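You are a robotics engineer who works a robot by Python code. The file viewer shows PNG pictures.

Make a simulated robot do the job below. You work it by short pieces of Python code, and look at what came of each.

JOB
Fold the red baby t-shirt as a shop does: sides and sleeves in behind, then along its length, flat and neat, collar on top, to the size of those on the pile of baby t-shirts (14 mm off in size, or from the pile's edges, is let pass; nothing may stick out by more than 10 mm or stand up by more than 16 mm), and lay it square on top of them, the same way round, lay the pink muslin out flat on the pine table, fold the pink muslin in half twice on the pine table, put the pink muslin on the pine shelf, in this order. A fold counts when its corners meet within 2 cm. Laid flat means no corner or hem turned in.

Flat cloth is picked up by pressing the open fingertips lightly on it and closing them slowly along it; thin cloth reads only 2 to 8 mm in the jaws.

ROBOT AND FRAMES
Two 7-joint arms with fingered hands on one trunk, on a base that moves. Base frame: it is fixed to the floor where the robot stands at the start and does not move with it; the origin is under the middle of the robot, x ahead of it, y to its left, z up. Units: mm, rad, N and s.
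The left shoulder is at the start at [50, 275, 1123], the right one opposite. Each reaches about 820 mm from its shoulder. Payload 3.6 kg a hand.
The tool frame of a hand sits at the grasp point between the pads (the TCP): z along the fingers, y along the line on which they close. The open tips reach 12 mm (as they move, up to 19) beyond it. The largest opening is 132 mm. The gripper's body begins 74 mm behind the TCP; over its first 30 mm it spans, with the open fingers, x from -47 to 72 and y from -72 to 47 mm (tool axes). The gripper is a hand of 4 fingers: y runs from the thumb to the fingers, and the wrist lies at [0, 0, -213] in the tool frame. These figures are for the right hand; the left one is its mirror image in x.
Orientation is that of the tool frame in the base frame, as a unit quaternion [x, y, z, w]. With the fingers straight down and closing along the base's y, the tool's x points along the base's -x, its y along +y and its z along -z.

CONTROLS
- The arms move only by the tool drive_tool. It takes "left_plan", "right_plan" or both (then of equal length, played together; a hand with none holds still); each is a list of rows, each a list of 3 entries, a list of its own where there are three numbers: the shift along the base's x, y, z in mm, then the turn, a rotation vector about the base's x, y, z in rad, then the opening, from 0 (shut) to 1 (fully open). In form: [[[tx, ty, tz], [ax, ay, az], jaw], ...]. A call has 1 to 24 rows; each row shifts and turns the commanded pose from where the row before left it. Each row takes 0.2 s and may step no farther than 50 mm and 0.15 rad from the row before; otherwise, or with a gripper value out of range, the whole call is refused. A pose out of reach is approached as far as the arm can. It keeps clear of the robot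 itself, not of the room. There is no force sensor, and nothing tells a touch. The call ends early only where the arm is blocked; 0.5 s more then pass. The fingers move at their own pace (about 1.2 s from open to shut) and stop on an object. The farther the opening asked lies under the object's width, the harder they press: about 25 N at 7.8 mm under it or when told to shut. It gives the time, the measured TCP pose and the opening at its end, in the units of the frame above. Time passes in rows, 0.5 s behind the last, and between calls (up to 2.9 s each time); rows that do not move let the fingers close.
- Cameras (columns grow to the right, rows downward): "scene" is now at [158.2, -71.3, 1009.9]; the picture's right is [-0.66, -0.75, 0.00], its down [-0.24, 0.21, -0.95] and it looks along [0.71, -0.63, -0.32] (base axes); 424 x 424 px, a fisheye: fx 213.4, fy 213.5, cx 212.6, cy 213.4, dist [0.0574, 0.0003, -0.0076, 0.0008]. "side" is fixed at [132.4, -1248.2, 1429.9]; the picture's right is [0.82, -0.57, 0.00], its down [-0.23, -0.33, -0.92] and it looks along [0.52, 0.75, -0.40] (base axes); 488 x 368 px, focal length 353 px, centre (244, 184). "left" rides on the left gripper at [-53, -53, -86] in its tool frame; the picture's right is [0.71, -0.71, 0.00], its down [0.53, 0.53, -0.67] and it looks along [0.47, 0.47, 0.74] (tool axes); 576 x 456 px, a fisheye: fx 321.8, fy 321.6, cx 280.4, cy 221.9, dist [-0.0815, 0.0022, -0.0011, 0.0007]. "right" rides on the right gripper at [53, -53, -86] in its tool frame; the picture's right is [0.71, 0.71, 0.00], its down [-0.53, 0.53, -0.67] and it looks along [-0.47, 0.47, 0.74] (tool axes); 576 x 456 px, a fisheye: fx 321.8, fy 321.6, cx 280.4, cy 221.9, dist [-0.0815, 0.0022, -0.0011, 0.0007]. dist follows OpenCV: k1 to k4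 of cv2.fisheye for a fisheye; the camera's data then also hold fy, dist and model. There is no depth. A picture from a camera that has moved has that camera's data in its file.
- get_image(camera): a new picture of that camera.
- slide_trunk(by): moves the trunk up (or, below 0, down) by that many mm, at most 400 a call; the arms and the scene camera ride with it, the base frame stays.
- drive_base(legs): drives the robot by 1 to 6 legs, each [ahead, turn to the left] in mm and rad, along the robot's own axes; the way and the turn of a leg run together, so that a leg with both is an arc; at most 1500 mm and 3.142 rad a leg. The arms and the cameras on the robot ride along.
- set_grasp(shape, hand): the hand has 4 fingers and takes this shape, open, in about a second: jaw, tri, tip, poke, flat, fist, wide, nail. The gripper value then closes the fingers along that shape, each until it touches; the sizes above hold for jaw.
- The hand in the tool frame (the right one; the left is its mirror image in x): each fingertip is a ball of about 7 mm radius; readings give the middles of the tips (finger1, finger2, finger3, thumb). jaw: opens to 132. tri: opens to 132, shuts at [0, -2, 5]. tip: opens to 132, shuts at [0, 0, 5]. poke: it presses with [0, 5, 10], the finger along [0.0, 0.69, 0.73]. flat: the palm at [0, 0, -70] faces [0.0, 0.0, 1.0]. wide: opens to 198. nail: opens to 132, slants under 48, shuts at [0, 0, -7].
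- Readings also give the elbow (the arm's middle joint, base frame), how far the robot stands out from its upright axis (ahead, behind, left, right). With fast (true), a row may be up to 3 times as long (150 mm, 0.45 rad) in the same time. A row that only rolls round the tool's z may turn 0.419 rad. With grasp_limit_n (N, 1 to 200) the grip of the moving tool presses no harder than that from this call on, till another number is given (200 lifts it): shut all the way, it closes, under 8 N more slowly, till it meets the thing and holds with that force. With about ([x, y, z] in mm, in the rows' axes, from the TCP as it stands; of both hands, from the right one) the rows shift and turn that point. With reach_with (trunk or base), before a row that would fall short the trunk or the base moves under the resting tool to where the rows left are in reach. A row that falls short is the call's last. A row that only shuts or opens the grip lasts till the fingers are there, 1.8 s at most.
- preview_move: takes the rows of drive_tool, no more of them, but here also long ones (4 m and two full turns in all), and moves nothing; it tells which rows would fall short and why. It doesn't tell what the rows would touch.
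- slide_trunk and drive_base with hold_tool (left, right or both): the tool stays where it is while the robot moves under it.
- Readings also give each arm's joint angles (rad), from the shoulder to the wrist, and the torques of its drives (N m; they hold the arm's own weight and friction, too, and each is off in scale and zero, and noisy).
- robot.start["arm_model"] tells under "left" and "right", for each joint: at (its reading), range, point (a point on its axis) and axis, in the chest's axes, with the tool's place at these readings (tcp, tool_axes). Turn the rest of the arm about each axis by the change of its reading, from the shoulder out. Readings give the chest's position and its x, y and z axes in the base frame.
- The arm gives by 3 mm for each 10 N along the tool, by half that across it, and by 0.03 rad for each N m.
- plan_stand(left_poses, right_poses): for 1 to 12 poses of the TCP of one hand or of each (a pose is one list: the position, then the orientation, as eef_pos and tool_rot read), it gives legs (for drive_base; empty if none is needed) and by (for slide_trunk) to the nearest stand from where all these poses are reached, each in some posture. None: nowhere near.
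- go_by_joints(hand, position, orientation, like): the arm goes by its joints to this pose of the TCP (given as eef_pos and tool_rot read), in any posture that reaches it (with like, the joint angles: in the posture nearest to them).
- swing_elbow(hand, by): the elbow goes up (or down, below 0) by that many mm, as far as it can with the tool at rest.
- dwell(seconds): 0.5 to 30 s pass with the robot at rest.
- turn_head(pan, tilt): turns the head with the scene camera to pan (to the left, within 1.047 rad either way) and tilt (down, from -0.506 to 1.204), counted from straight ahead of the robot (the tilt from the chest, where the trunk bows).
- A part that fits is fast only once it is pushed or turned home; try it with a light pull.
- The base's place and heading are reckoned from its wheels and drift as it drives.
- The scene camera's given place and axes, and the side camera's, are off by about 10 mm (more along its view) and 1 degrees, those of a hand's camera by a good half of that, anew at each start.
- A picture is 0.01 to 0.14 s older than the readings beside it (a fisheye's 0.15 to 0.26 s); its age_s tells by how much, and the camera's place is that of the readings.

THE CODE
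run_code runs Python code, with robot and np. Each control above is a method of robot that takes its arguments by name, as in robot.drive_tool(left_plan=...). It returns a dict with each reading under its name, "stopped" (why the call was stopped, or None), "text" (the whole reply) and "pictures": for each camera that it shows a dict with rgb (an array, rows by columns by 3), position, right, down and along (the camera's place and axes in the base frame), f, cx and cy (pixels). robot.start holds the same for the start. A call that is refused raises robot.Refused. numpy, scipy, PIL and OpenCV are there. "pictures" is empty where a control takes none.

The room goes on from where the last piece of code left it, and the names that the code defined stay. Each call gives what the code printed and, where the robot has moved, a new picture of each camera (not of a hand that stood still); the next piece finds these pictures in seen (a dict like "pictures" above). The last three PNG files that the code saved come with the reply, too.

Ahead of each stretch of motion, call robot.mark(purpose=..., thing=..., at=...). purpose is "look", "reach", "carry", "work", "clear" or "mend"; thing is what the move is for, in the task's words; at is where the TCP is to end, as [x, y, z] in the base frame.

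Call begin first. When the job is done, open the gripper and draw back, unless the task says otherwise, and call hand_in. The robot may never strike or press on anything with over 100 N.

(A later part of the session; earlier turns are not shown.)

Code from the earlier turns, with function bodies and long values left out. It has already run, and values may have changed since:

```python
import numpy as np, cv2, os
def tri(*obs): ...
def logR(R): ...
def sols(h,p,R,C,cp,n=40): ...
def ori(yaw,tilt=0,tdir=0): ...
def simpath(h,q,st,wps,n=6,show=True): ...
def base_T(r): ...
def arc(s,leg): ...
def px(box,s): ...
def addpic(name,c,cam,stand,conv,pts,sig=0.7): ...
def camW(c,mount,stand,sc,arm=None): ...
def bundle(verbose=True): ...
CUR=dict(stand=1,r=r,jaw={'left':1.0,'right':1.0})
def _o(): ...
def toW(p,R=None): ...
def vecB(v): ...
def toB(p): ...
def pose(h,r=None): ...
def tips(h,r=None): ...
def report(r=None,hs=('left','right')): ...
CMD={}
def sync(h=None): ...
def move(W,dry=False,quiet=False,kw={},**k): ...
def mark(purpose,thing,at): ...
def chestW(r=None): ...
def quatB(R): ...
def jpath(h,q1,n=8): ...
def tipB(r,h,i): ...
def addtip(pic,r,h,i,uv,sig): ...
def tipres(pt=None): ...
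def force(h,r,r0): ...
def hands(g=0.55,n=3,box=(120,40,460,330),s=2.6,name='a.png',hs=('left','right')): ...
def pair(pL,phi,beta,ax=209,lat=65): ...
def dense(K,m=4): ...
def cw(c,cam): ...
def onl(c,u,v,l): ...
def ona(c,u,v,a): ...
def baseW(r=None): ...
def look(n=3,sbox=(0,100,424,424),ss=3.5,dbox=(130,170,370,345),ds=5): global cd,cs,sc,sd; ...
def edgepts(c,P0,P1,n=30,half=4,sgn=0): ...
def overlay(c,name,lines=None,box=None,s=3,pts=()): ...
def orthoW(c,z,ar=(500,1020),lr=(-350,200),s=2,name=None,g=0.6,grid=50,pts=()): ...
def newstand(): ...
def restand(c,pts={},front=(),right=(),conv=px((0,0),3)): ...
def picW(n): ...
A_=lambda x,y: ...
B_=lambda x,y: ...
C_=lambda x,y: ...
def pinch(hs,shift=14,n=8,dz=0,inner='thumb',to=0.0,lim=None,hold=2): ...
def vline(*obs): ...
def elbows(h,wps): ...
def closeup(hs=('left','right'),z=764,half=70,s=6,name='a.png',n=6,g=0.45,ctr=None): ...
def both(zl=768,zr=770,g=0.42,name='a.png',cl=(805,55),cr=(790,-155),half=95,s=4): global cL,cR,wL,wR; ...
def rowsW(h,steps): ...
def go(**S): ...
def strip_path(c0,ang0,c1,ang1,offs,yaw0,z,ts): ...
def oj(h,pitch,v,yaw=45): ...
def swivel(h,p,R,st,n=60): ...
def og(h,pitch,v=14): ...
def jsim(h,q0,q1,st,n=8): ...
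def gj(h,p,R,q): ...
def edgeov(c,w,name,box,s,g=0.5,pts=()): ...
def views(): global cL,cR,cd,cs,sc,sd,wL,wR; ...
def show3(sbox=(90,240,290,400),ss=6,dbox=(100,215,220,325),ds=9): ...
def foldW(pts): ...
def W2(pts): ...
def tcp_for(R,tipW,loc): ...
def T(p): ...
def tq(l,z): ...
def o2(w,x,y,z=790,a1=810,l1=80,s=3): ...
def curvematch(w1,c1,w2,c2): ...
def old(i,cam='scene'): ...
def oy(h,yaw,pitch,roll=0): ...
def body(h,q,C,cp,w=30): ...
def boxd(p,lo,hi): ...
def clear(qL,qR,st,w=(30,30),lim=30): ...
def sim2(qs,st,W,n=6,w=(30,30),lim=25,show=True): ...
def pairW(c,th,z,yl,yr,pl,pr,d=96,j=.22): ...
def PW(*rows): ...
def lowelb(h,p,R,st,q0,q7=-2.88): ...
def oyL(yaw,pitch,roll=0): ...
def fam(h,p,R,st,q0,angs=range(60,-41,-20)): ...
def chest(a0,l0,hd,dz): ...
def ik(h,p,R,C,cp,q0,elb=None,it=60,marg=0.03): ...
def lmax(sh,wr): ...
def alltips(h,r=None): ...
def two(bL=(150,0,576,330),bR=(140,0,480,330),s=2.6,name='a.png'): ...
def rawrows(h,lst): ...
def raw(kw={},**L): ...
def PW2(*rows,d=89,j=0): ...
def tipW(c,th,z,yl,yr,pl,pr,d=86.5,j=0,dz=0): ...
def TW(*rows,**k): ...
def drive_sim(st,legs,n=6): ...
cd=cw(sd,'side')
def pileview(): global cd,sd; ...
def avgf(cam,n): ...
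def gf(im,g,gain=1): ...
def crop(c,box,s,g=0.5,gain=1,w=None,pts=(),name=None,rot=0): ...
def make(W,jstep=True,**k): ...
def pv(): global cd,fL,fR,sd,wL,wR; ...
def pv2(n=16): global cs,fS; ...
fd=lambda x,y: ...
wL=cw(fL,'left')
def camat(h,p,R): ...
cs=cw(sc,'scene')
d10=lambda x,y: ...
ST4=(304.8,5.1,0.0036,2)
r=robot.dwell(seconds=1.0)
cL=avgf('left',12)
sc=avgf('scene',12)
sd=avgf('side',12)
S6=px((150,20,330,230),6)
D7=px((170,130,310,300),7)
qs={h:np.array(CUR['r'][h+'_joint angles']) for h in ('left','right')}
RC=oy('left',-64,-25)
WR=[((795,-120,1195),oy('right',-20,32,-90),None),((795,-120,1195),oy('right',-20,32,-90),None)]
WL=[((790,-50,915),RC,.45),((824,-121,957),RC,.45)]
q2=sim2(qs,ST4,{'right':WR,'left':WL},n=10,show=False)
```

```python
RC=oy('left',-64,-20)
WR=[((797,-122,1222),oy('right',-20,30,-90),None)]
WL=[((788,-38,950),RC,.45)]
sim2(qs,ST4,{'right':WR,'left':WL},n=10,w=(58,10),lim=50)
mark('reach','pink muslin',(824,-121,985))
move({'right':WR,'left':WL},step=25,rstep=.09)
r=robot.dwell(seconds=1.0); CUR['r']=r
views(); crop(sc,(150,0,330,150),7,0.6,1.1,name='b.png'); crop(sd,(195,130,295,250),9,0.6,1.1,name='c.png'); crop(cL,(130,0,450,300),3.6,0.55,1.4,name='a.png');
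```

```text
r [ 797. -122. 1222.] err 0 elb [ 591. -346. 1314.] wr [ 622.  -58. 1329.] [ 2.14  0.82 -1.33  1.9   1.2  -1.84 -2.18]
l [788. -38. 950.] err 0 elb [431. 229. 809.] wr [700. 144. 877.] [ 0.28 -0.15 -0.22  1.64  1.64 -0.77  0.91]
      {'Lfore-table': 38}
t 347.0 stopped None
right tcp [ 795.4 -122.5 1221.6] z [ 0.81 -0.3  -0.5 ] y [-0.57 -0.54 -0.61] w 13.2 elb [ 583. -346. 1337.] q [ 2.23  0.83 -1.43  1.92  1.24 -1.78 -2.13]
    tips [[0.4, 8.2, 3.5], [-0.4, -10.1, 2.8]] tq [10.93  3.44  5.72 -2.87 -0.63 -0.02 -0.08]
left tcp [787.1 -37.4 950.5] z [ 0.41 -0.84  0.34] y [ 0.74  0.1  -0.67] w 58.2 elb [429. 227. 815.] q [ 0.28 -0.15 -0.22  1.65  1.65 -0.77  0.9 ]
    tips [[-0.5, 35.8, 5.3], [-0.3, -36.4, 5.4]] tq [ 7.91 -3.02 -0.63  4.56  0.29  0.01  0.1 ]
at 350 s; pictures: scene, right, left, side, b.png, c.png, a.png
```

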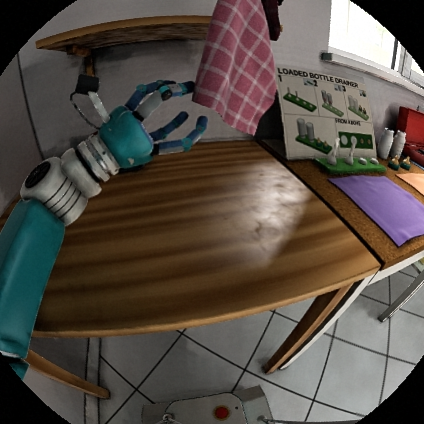

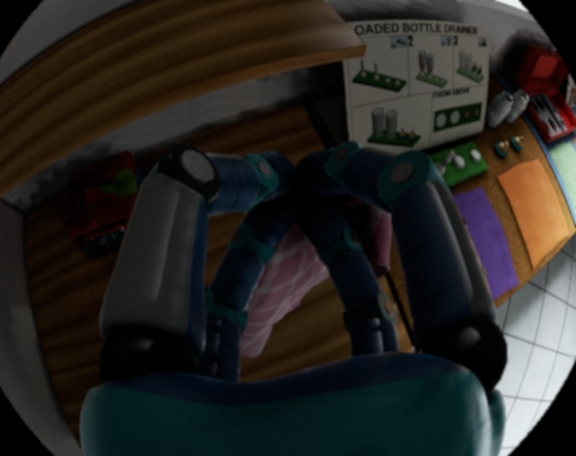

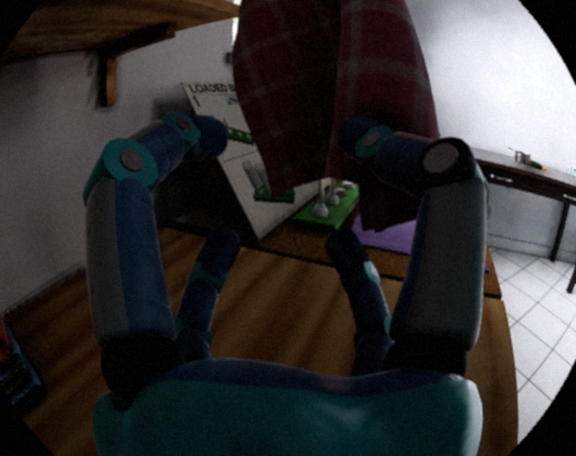

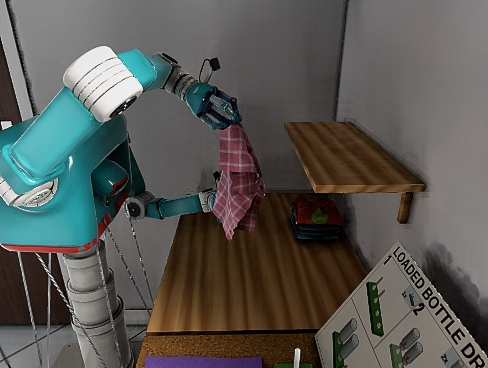

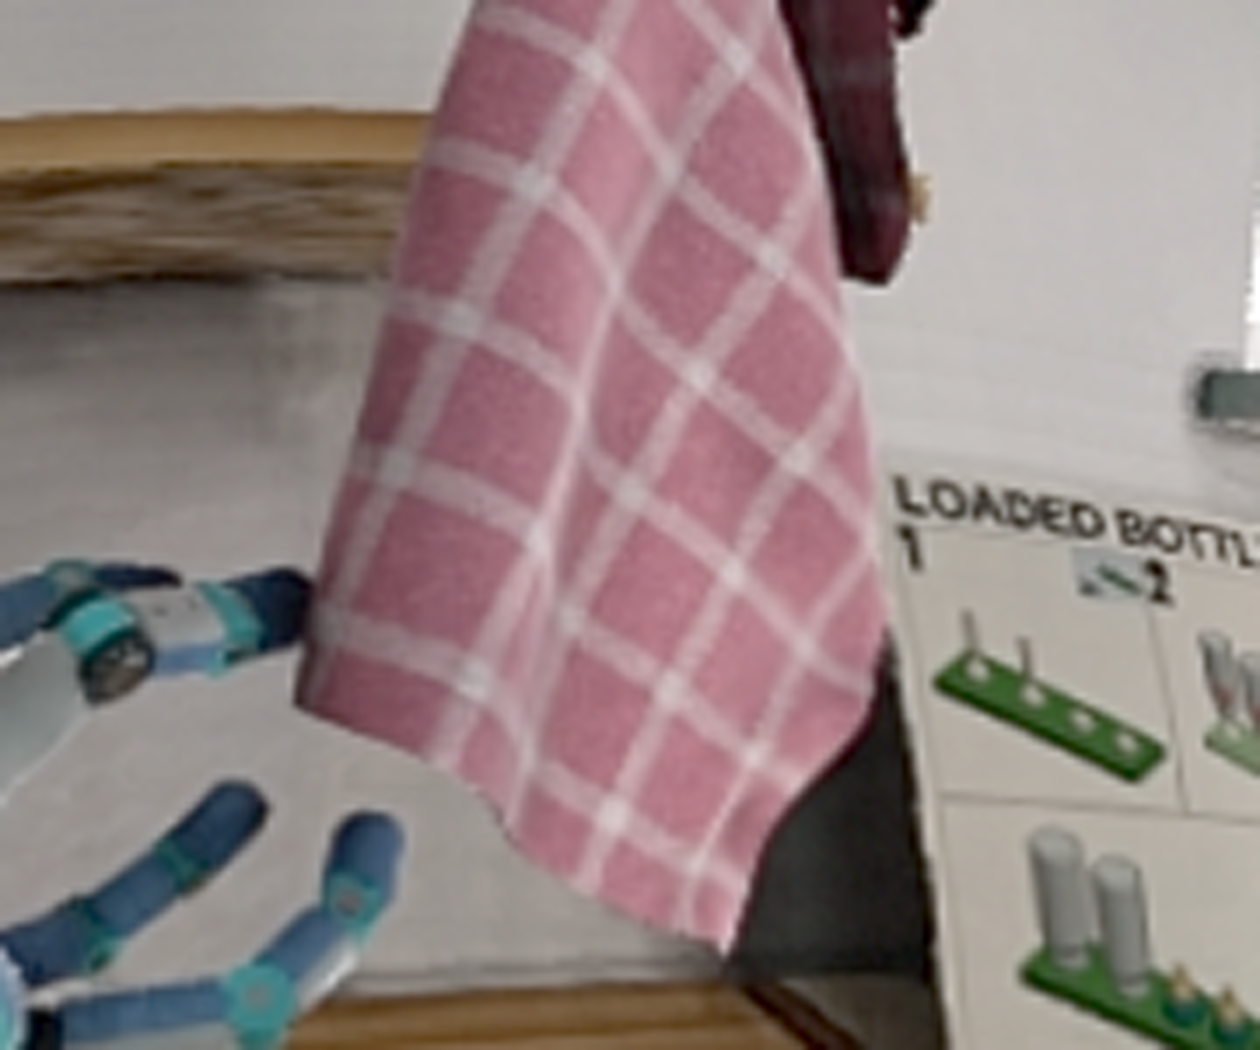

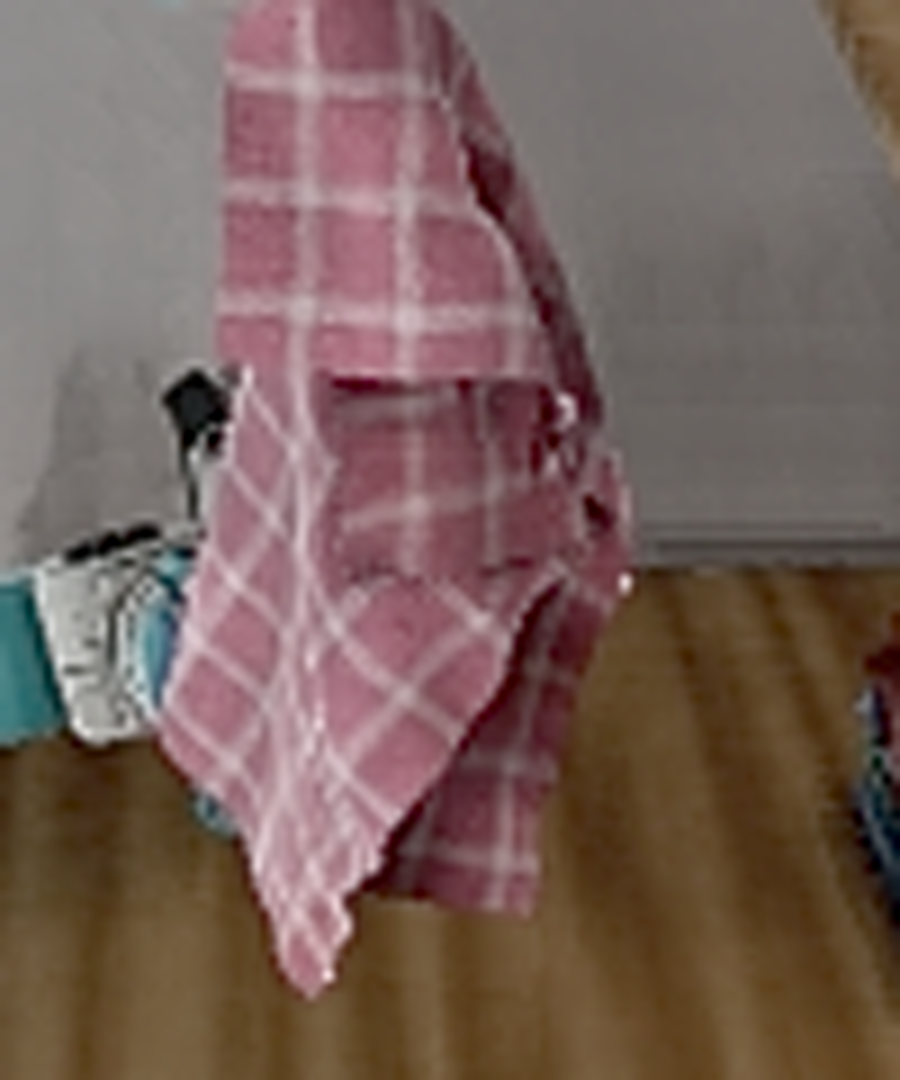

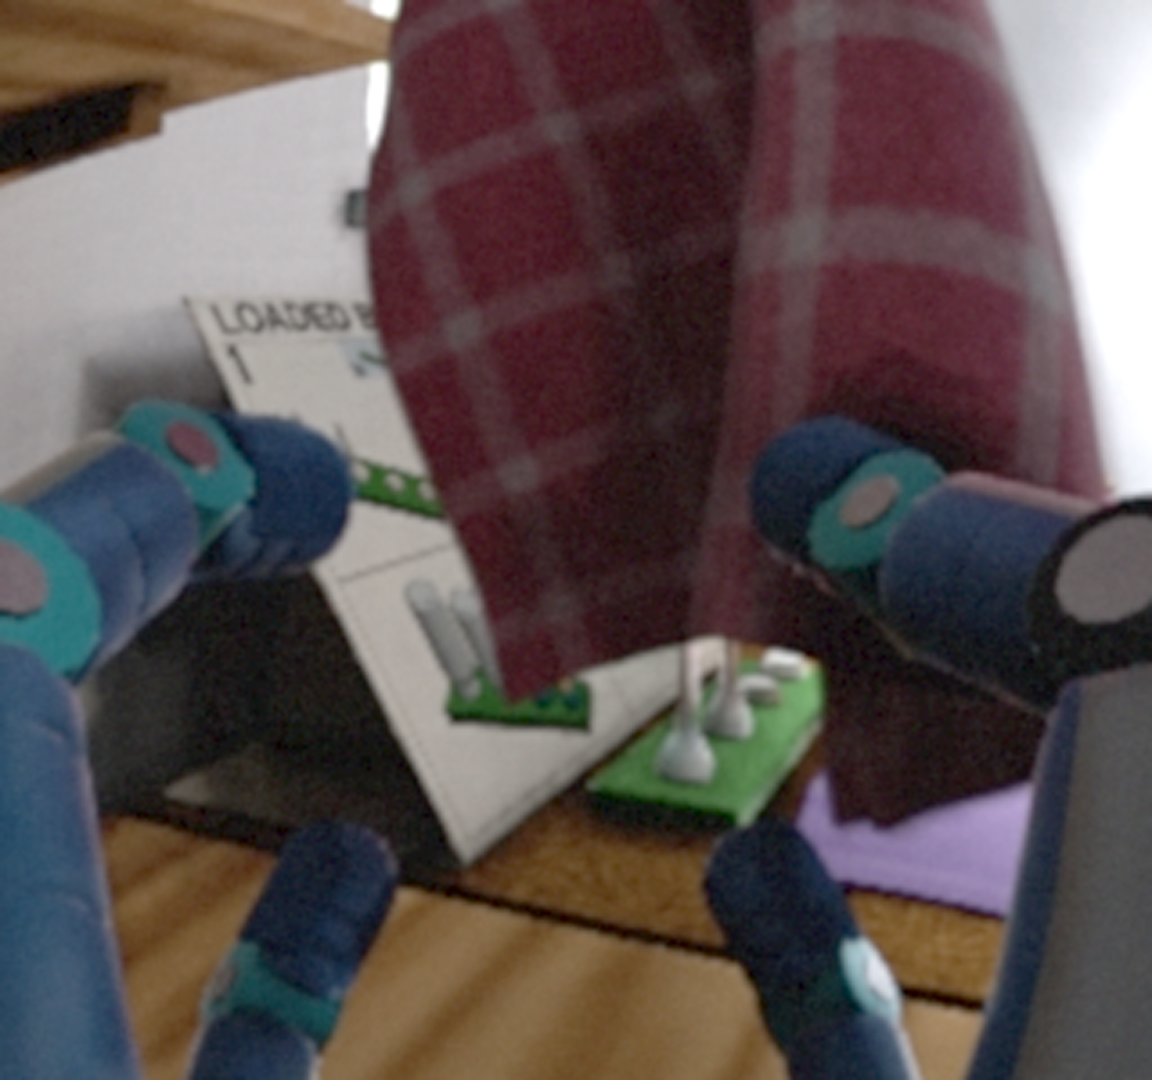

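```python
views(); crop(cL,(130,0,480,300),3.4,0.5,1.8,name='a.png')
S7=px((150,0,330,150),7); D9=px((195,130,295,250),9); L36=px((130,0,450,300),3.6)
print('L',tri((cs,*S7(722,952)),(cd,*D9(312,998))),tri((cs,*S7(722,952)),(wL,*L36(840,822))),tri((cs,*S7(722,952)),(wL,*L36(885,826))))
print('P',tri((cs,*S7(297,705)),(cd,*D9(160,740))),tri((cs,*S7(297,705)),(wL,*L36(730,640))))
print('Q',tri((wL,*L36(510,702)),(cd,*D9(528,912))))
print('kink',tri((cs,*S7(875,700)),(cd,*D9(560,570))))
print('D',tri((cs,*S7(880,283)),(cd,*D9(560,380))))
print(np.round(alltips('left')))
```

```text
L (array([ 771.88, -142.64,  900.34]), [2.1, 2.1]) (array([ 775.62, -142.81,  901.18]), [0.1, 0.1]) (array([ 765.98, -138.66,  903.98]), [0.1, 0.1])
P (array([724.4 , -49.59, 951.2 ]), [14.6, 14.6]) (array([771.77, -48.06, 958.55]), [0.7, 0.7])
Q (array([ 837.43, -128.03,  919.76]), [2.5, 2.5])
kink (array([ 825.85, -172.29,  998.89]), [50.3, 50.3])
D (array([ 838.29, -187.76, 1084.15]), [26.7, 26.7])
[[808. -22. 976.]
 [816. -38. 929.]
 [770. -61. 929.]
 [763. -45. 977.]]
at 350 s; pictures: a.png
```

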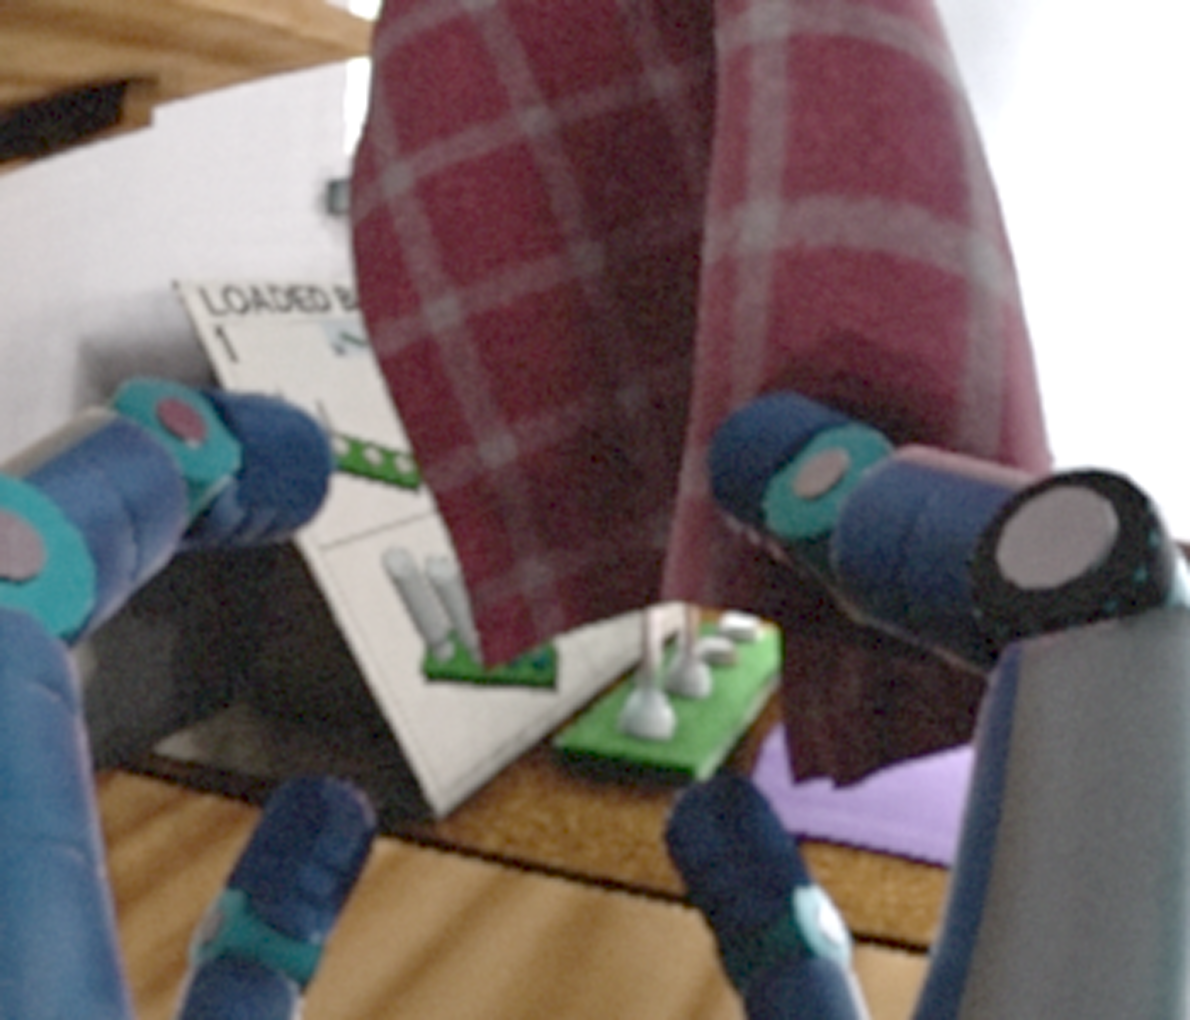

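```python
qs={h:np.array(CUR['r'][h+'_joint angles']) for h in ('left','right')}
RC=oy('left',-78,-48)
WR=[((797,-122,1270),oy('right',-20,26,-90),None),((797,-122,1335),oy('right',-20,22,-90),None),((797,-122,1335),oy('right',-20,22,-90),None)]
WL=[((783,-30,955),oy('left',-68,-24),.45),((765,-95,990),oy('left',-78,-42),.45),((773,-137,1028),RC,.45)]
sim2(qs,ST4,{'right':WR,'left':WL},n=10,w=(58,10),lim=50);
```

```text
r [ 797. -122. 1270.] err 0 elb [ 565. -340. 1347.] wr [ 615.  -56. 1364.] [ 2.29  0.84 -1.42  1.83  1.23 -1.79 -2.24]
l [783. -30. 955.] err 0 elb [436. 228. 811.] wr [710. 152. 868.] [ 0.3  -0.16 -0.17  1.59  1.77 -0.87  0.83]
      {'Lfore-table': 33}
r [ 797. -122. 1335.] err 0 elb [ 548. -332. 1365.] wr [ 610.  -54. 1415.] [ 2.37  0.83 -1.41  1.7   1.22 -1.79 -2.38]
l [765. -95. 990.] err 0 elb [460. 162. 843.] wr [732.  61. 846.] [ 0.44 -0.37 -0.09  1.25  2.06 -1.1   0.49]
      {'Lfore-table': 32, 'Lhand-table': 42}
r [ 797. -122. 1335.] err 0 elb [ 548. -332. 1365.] wr [ 610.  -54. 1415.] [ 2.37  0.83 -1.41  1.7   1.22 -1.79 -2.38]
l [ 773. -137. 1028.] err 0 elb [494. 151. 866.] wr [743.   4. 868.] [ 0.6  -0.37 -0.21  1.08  2.36 -1.02  0.27]
      {'Lfore-table': 43, 'Lhand-table': 46}
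at 350 s; pictures: none, as the robot has not moved
```

```python
mark('reach','pink muslin',(773,-137,1028))
move({'right':[((797,-122,1285),oy('right',-20,26,-90),None),((797,-122,1335),oy('right',-20,22,-90),None)],'left':[((785,-28,955),oy('left',-68,-24),None),((768,-85,985),oy('left',-78,-40),None)]},step=22,rstep=.1)
r=robot.dwell(seconds=1.0); CUR['r']=r
views(); crop(sc,(150,0,330,150),7,0.6,1.1,name='b.png'); crop(sd,(195,100,295,220),9,0.6,1.1,name='c.png'); crop(cL,(130,0,450,300),3.6,0.55,1.4,name='a.png');
```

```text
t 352.8 stopped None
right tcp [ 795.9 -121.8 1334. ] z [ 0.87 -0.32 -0.38] y [-0.49 -0.58 -0.65] w 13.2 elb [ 545. -334. 1378.] q [ 2.42  0.84 -1.46  1.73  1.24 -1.77 -2.33]
    tips [[0.4, 8.2, 3.5], [-0.4, -10.1, 2.8]] tq [10.18  2.61  4.68 -3.49 -0.71  0.06  0.02]
left tcp [766.7 -84.3 985.7] z [ 0.16 -0.75  0.64] y [ 0.79 -0.29 -0.54] w 58.2 elb [483. 223. 838.] q [ 0.48 -0.12 -0.38  1.3   2.43 -0.91  0.36]
    tips [[-0.5, 35.8, 5.3], [-0.3, -36.4, 5.4]] tq [ 8.69 -2.93  0.39  4.53  0.22 -0.18  0.08]
at 354 s; pictures: scene, right, left, side, b.png, c.png, a.png
```

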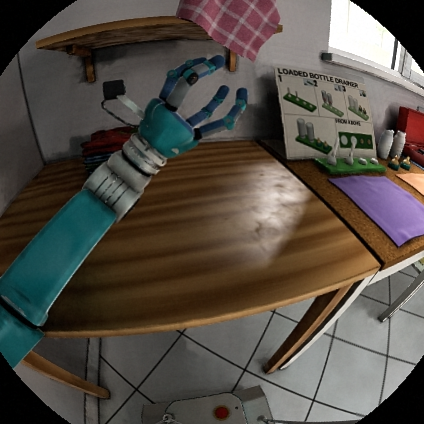

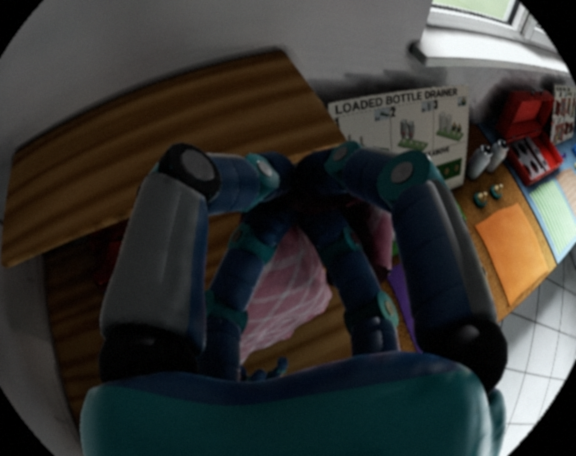

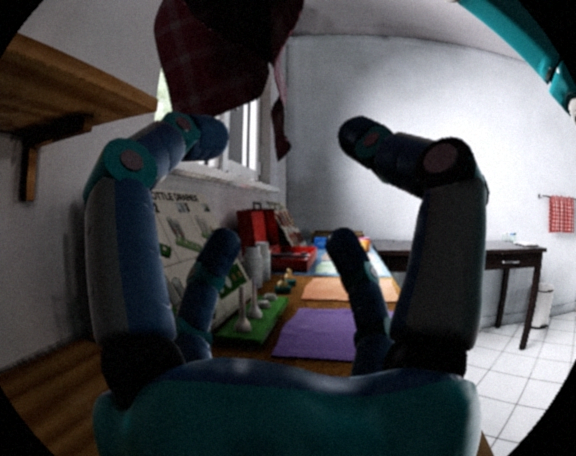

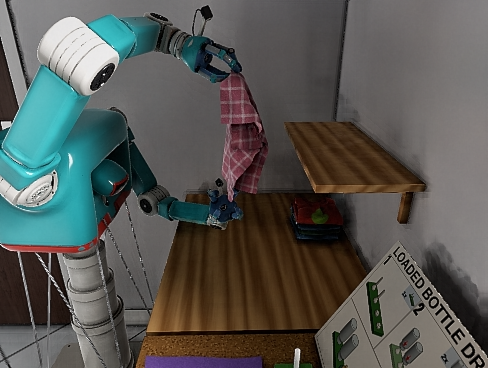

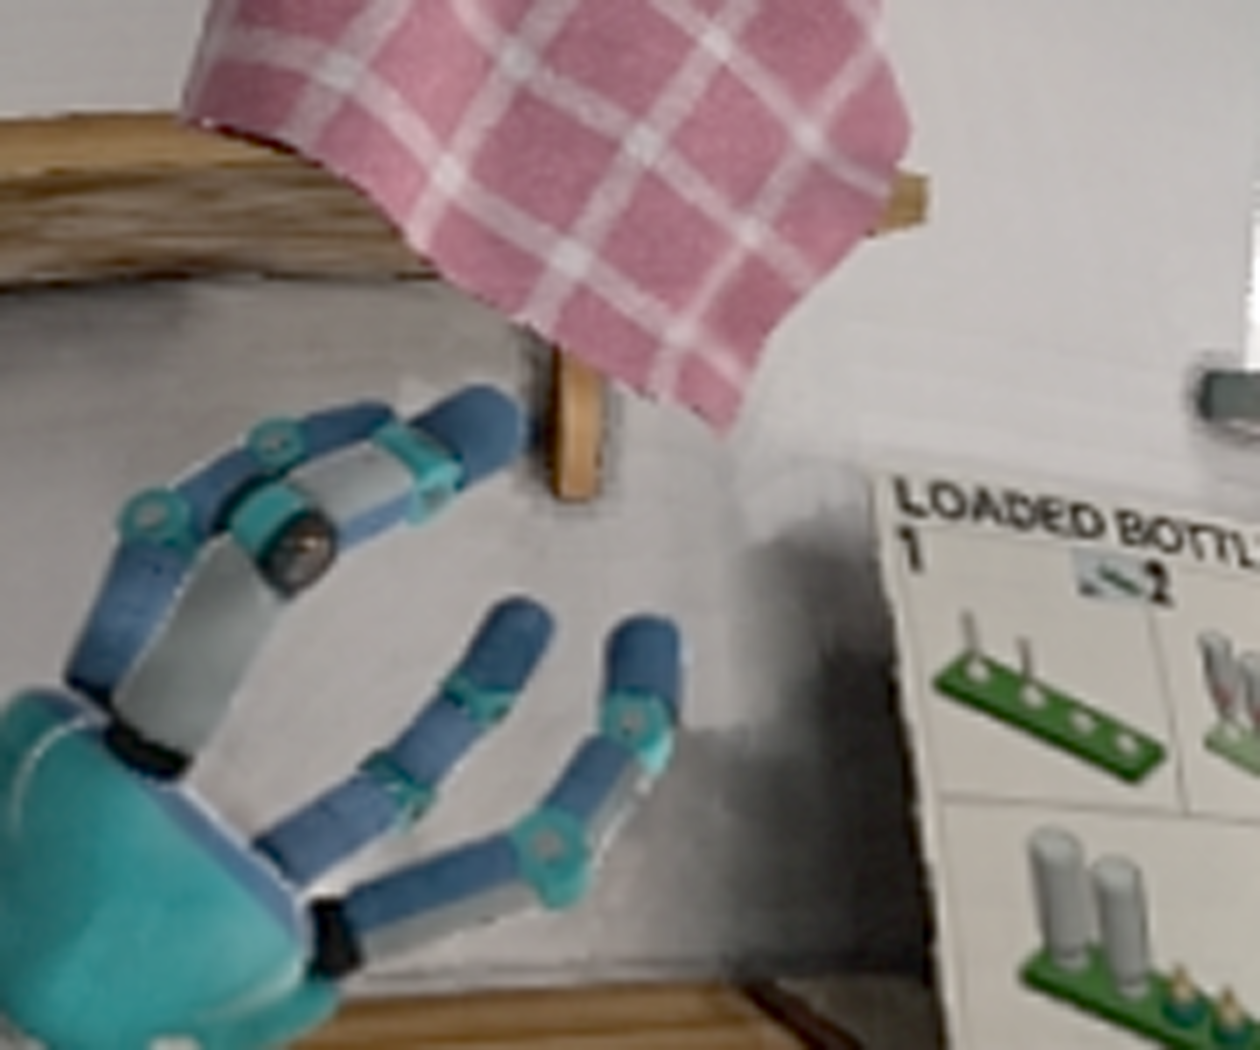

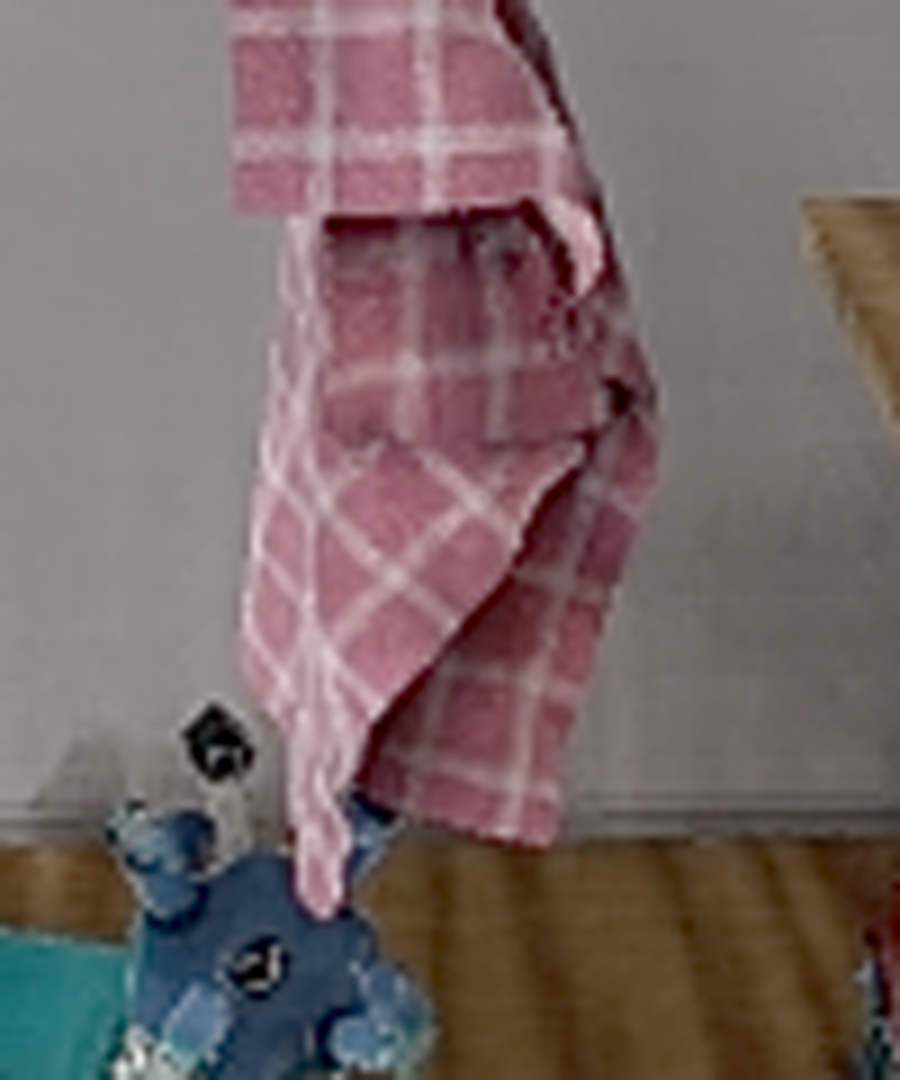

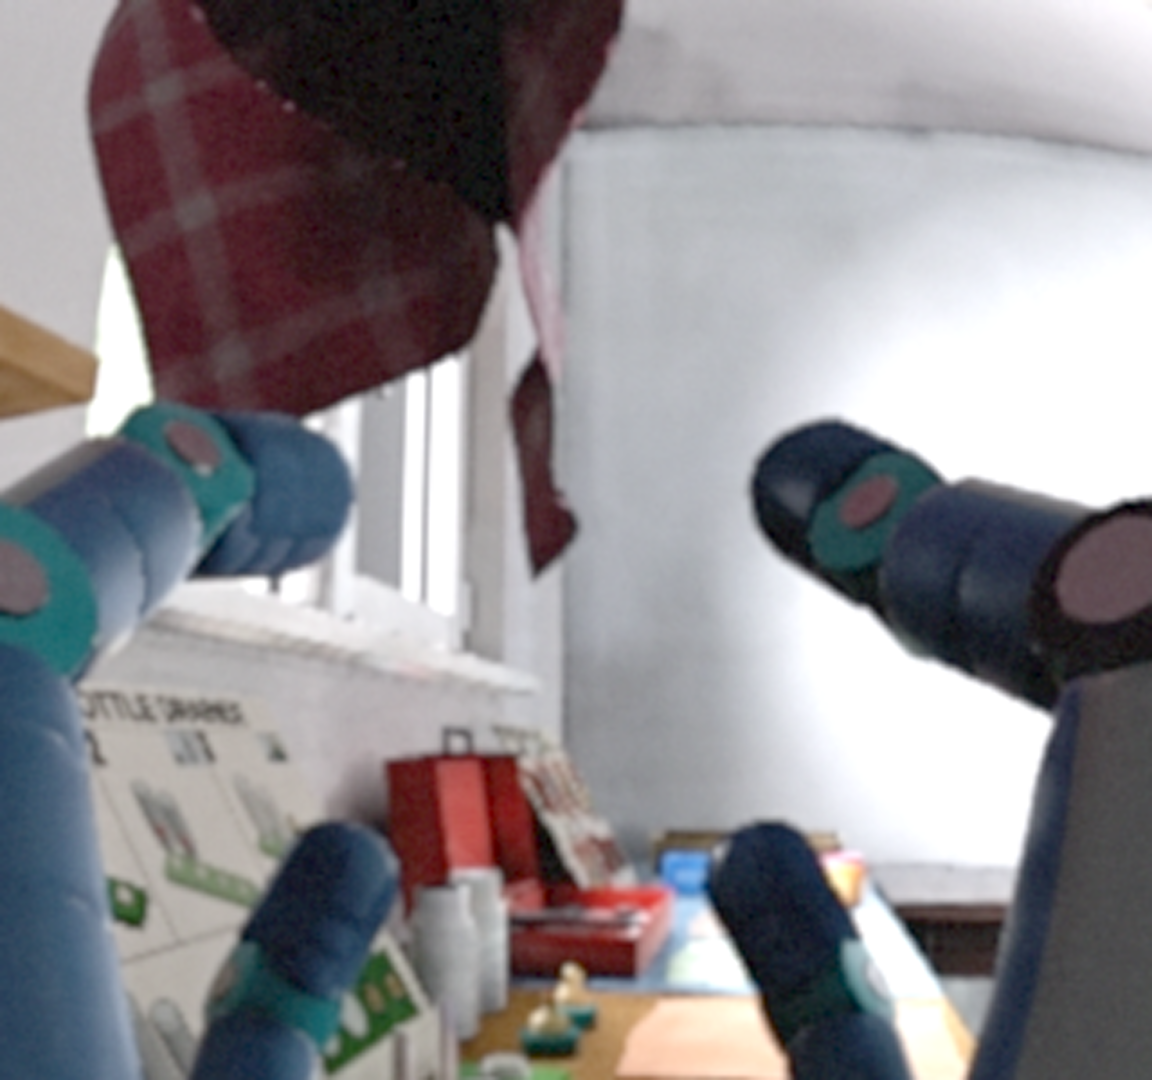

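```python
Lc,e=tri((cs,*S7(722,438)),(wL,*L36(535,578))); print(Lc,e)
x1,e=tri((cs,*S7(680,335)),(wL,*L36(545,485))); print(x1,e)
RC=oy('left',-78,-46)
dg=(x1-Lc)/np.linalg.norm(x1-Lc); print(dg)
tgt=Lc+np.array([0,2,20.])-5*RC[:,2]; tgt[0]=(Lc[0]+x1[0])/2-1; print(tgt)
sim2({h:np.array(CUR['r'][h+'_joint angles']) for h in ('left','right')},ST4,{'left':[(tgt,RC,.4)]},lim=50)
move({'left':[(tgt-22*RC[:,2],RC,.4),(tgt,RC,None)]},step=14)
views(); crop(sc,(190,0,300,110),8,0.6,1.1,name='b.png'); crop(cL,(170,60,410,300),4,0.55,1.4,name='a.png');
```

```text
[ 779.56 -135.99 1011.82] [1.6, 1.6]
[ 775.8  -125.63 1027.94] [5.7, 5.7]
[-0.19  0.53  0.83]
[ 776.68 -130.59 1028.22]
l [ 777. -131. 1028.] err 0 elb [504. 175. 861.] wr [746.  15. 874.] [ 0.61 -0.28 -0.32  1.13  2.48 -0.93  0.26]
      {'Lfore-table': 40}
t 355.8 stopped None
left tcp [ 775.4 -130.7 1028.3] z [ 0.15 -0.68  0.72] y [ 0.8  -0.35 -0.49] w 51.0 elb [526. 204. 870.] q [ 0.67 -0.14 -0.54  1.15  2.83 -0.86  0.07]
    tips [[0.0, 32.5, 4.1], [0.1, -32.0, 5.6]] tq [ 9.86 -3.53  1.18  4.43  0.13 -0.28  0.08]
at 356 s; pictures: scene, left, side, b.png, a.png
```

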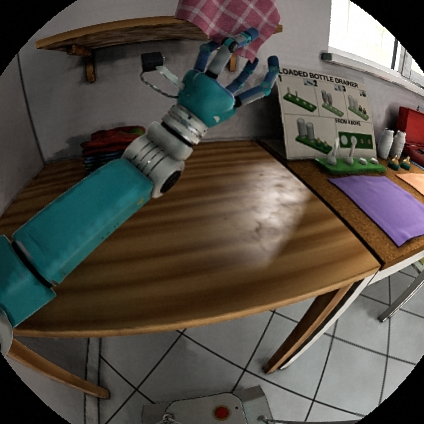

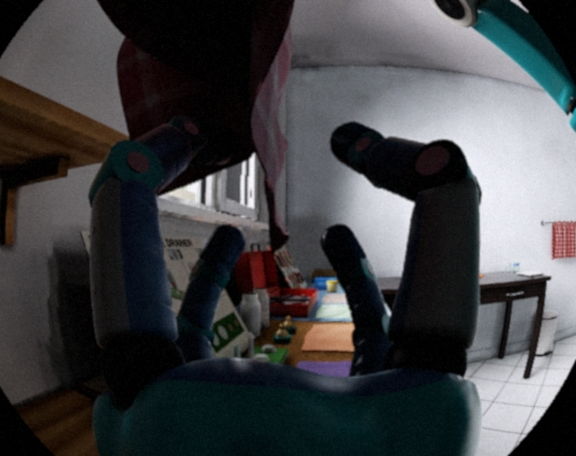

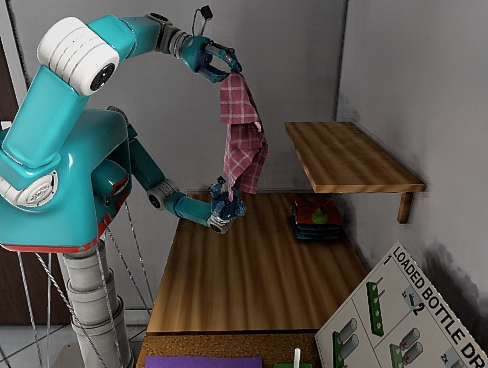

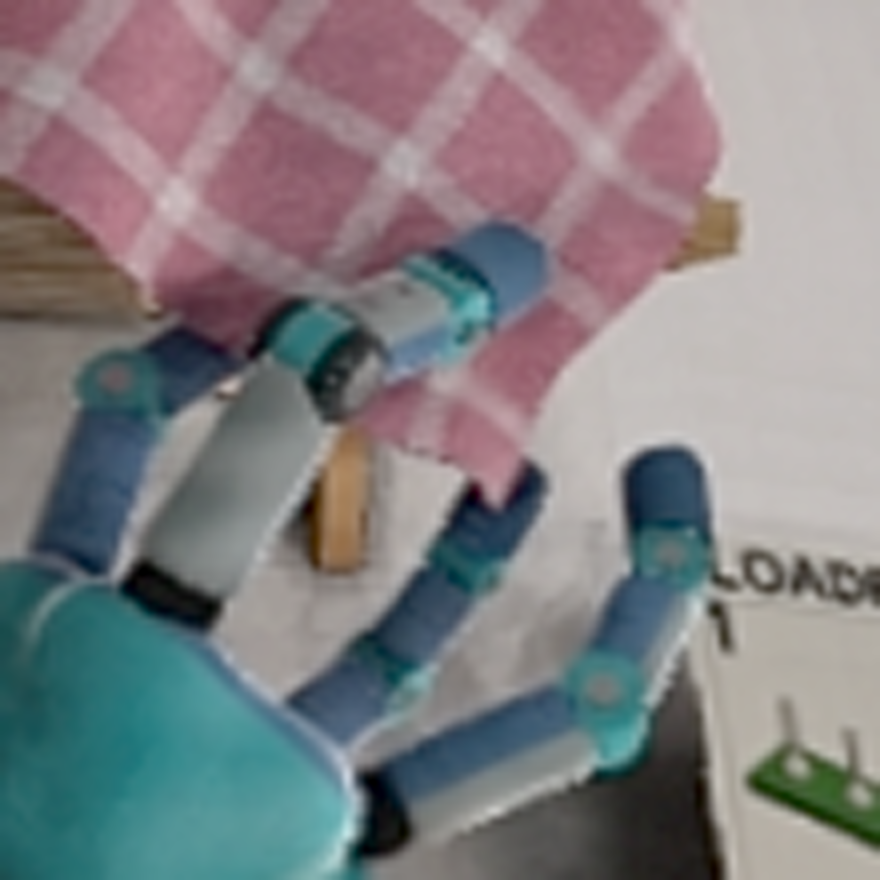

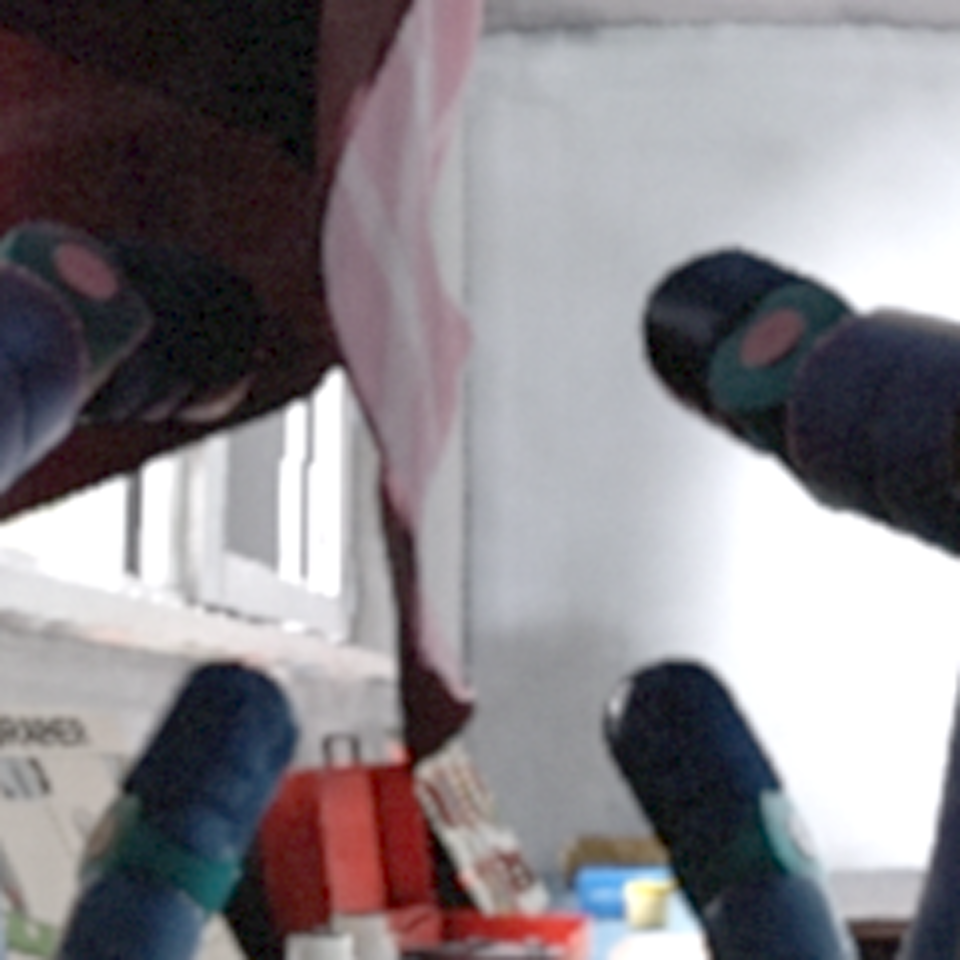

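```python
p,R=CMD['left']
raw(left=[(p,R,0)]); raw(left=[(p,R,0)]*2) if CUR['r']['left_gripper_width']>9 else None
print(CUR['r']['left_fingertips'])
views(); crop(sc,(190,0,300,110),8,0.6,1.1,name='b.png'); crop(cL,(170,60,410,300),4,0.55,1.4,name='a.png');
```

```text
t 358.1 stopped None
left tcp [ 775.5 -130.3 1028. ] z [ 0.15 -0.68  0.72] y [ 0.8  -0.35 -0.49] w 0.0 elb [526. 205. 869.] q [ 0.67 -0.14 -0.54  1.15  2.83 -0.86  0.07]
    tips [[-0.2, 9.2, 6.8], [0.2, -4.6, 8.0]] tq [10.34 -3.52  1.27  4.31  0.22 -0.35  0.03]
[[-11.9, 0.2, 7.4], [-0.2, 9.2, 6.8], [9.1, -0.1, 10.7], [0.2, -4.6, 8.0]]
at 360 s; pictures: scene, left, side, b.png, a.png
```

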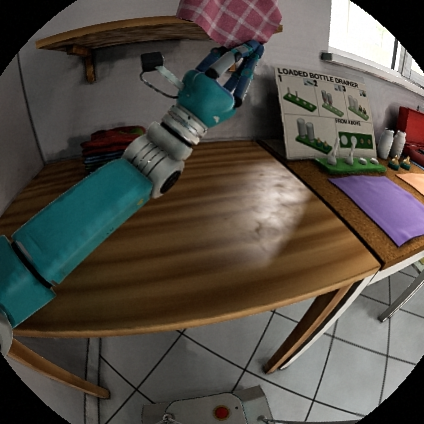

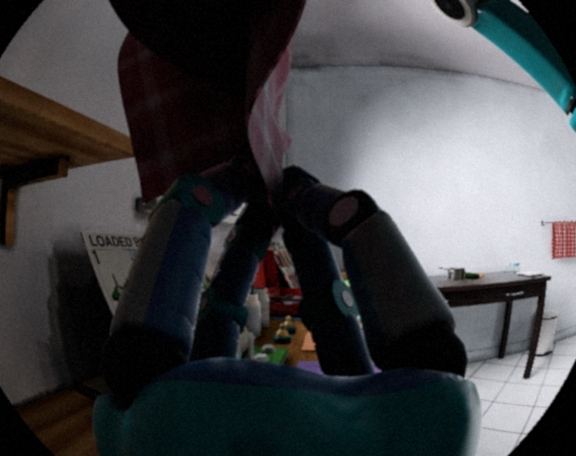

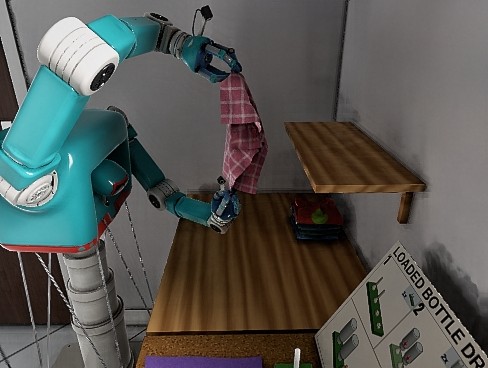

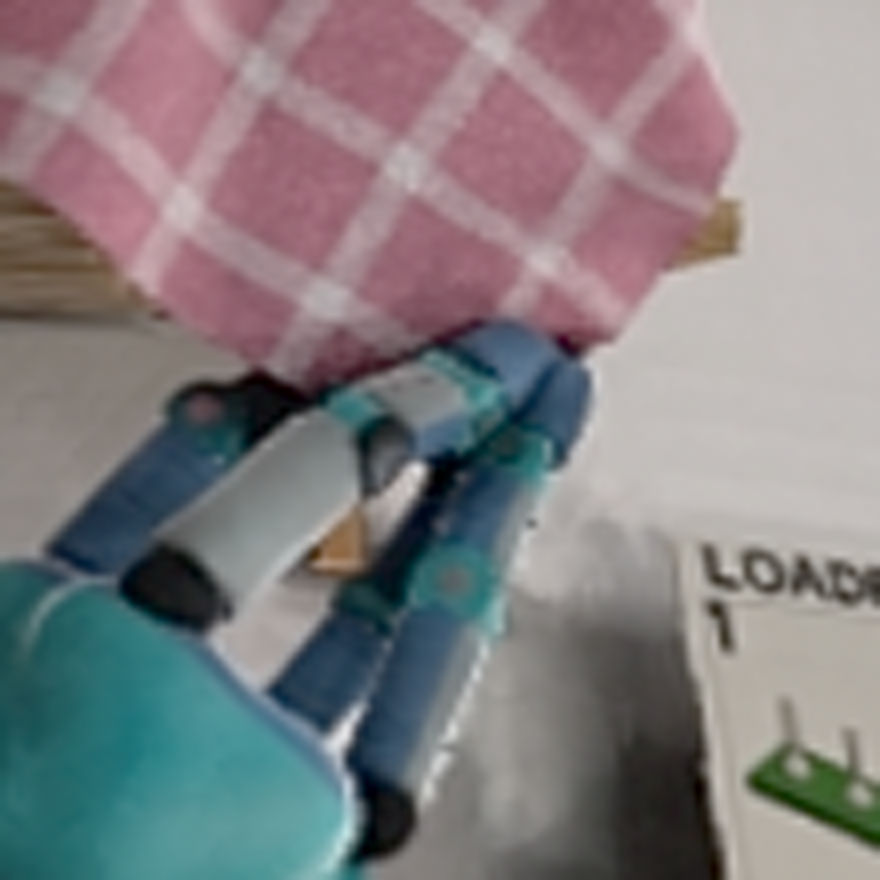

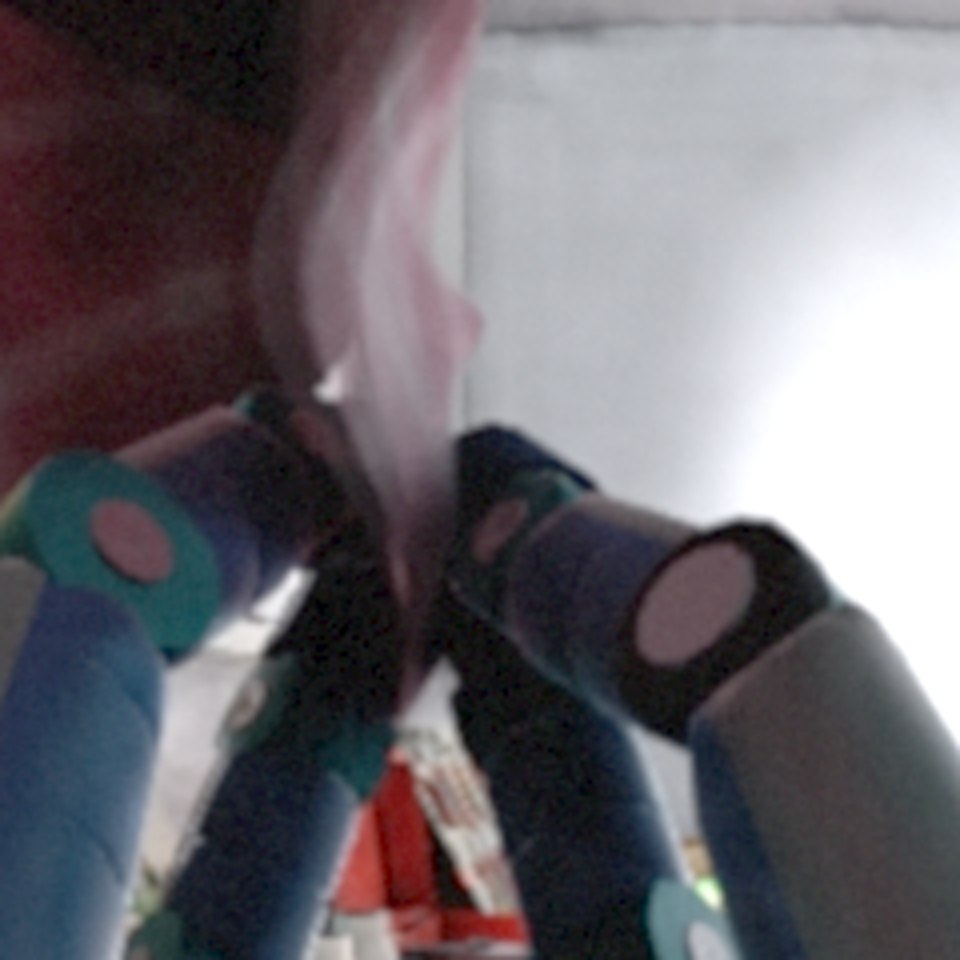

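```python
qs={h:np.array(CUR['r'][h+'_joint angles']) for h in ('left','right')}
WL=[((790,-70,1080),oy('left',-70,-20),None),((805,-20,1150),oy('left',-62,5),None),((810,0,1205),oy('left',-55,25),None)]
WR=[((795,-160,1280),oy('right',-12,24,-90),None),((790,-200,1200),oy('right',0,28,-75),None),((785,-215,1120),oy('right',15,32,-60),None)]
sim2(qs,ST4,{'right':WR,'left':WL},n=10,w=(8,10),lim=50);
```

```text
r [ 795. -160. 1280.] err 0 elb [ 537. -400. 1344.] wr [ 603. -119. 1367.] [ 2.3   1.05 -1.44  1.99  1.22 -1.62 -2.34]
l [ 790.  -70. 1080.] err 0 elb [590. 365. 928.] wr [ 721.  120. 1007.] [ 0.86  0.45 -0.81  1.78  2.82 -0.05  0.52]
      {'Lup-table': 48, 'Lup-wallL': 33, 'Lfore-wallL': 47}
r [ 790. -200. 1200.] err 0 elb [ 517. -477. 1293.] wr [ 600. -200. 1301.] [ 2.1   1.31 -1.41  2.25  1.14 -1.37 -2.16]
l [ 805.  -20. 1150.] err 0 elb [ 603.  433. 1229.] wr [ 705.  169. 1169.] [ 1.82  1.   -1.58  2.    2.83  0.27  1.42]
      {'Lup-wallL': -39, 'Lfore-wallL': -25}
r [ 785. -215. 1120.] err 0 elb [ 488. -525. 1247.] wr [ 609. -262. 1234.] [ 1.87  1.51 -1.44  2.38  1.06 -1.02 -2.1 ]
l [ 810.   -0. 1205.] err 0 elb [ 518.  370. 1378.] wr [ 698.  160. 1296.] [ 2.52  0.92 -2.15  1.85  2.83 -0.08  1.96]
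      {'Lup-wallL': -24, 'Lfore-wallL': -10}
at 360 s; pictures: none, as the robot has not moved
```

```python
for WL in ([((770,-80,1020),oy('left',-92,-30),None),((770,-60,1040),oy('left',-95,0),None),((790,-50,1110),oy('left',-80,15),None),((805,-40,1200),oy('left',-65,20),None)],
           [((785,-85,1015),oy('left',-90,-25),None),((790,-75,1030),oy('left',-90,5),None),((800,-60,1110),oy('left',-75,15),None),((810,-50,1200),oy('left',-60,15),None)]):
    sim2(qs,ST4,{'left':WL},n=12,w=(8,10),lim=50); print()
```

```text
l [ 770.  -80. 1020.] err 0 elb [570. 308. 890.] wr [777. 106. 913.] [ 0.77  0.23 -0.71  1.34  2.81 -0.81  0.48]
      {}
l [ 770.  -60. 1040.] err 0 elb [ 628.  394. 1021.] wr [ 789.  154. 1040.] [ 1.15  0.64 -1.02  1.58  2.7  -0.59  0.96]
      {'Lup-wallL': 4, 'Lfore-wallL': 18}
l [ 790.  -50. 1110.] err 0 elb [ 626.  413. 1192.] wr [ 754.  154. 1166.] [ 1.69  0.88 -1.43  1.77  2.66 -0.24  1.45]
      {'Lup-wallL': -18, 'Lfore-wallL': -4}
l [ 805.  -40. 1200.] err 0 elb [ 566.  382. 1330.] wr [ 720.  143. 1274.] [ 2.26  0.92 -1.86  1.79  2.78 -0.1   1.81]
      {'Lup-wallL': -13, 'Lfore-wallL': 1}

l [ 785.  -85. 1015.] err 0 elb [581. 314. 903.] wr [785. 110. 924.] [ 0.82  0.26 -0.74  1.33  2.79 -0.74  0.51]
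      {}
l [ 790.  -75. 1030.] err 0 elb [ 638.  386. 1048.] wr [ 790.  139. 1049.] [ 1.25  0.64 -1.13  1.56  2.68 -0.47  1.02]
      {'Lup-wallL': 12, 'Lfore-wallL': 26}
l [ 800.  -60. 1110.] err 0 elb [ 626.  399. 1215.] wr [ 746.  141. 1166.] [ 1.79  0.86 -1.55  1.79  2.74 -0.1   1.45]
      {'Lup-wallL': -5, 'Lfore-wallL': 9}
l [ 810.  -50. 1200.] err 0 elb [ 564.  367. 1339.] wr [ 706.  130. 1256.] [ 2.31  0.88 -1.93  1.85  2.83  0.12  1.82]
      {'Lup-wallL': 1, 'Lfore-wallL': 15}
at 360 s; pictures: none, as the robot has not moved
```

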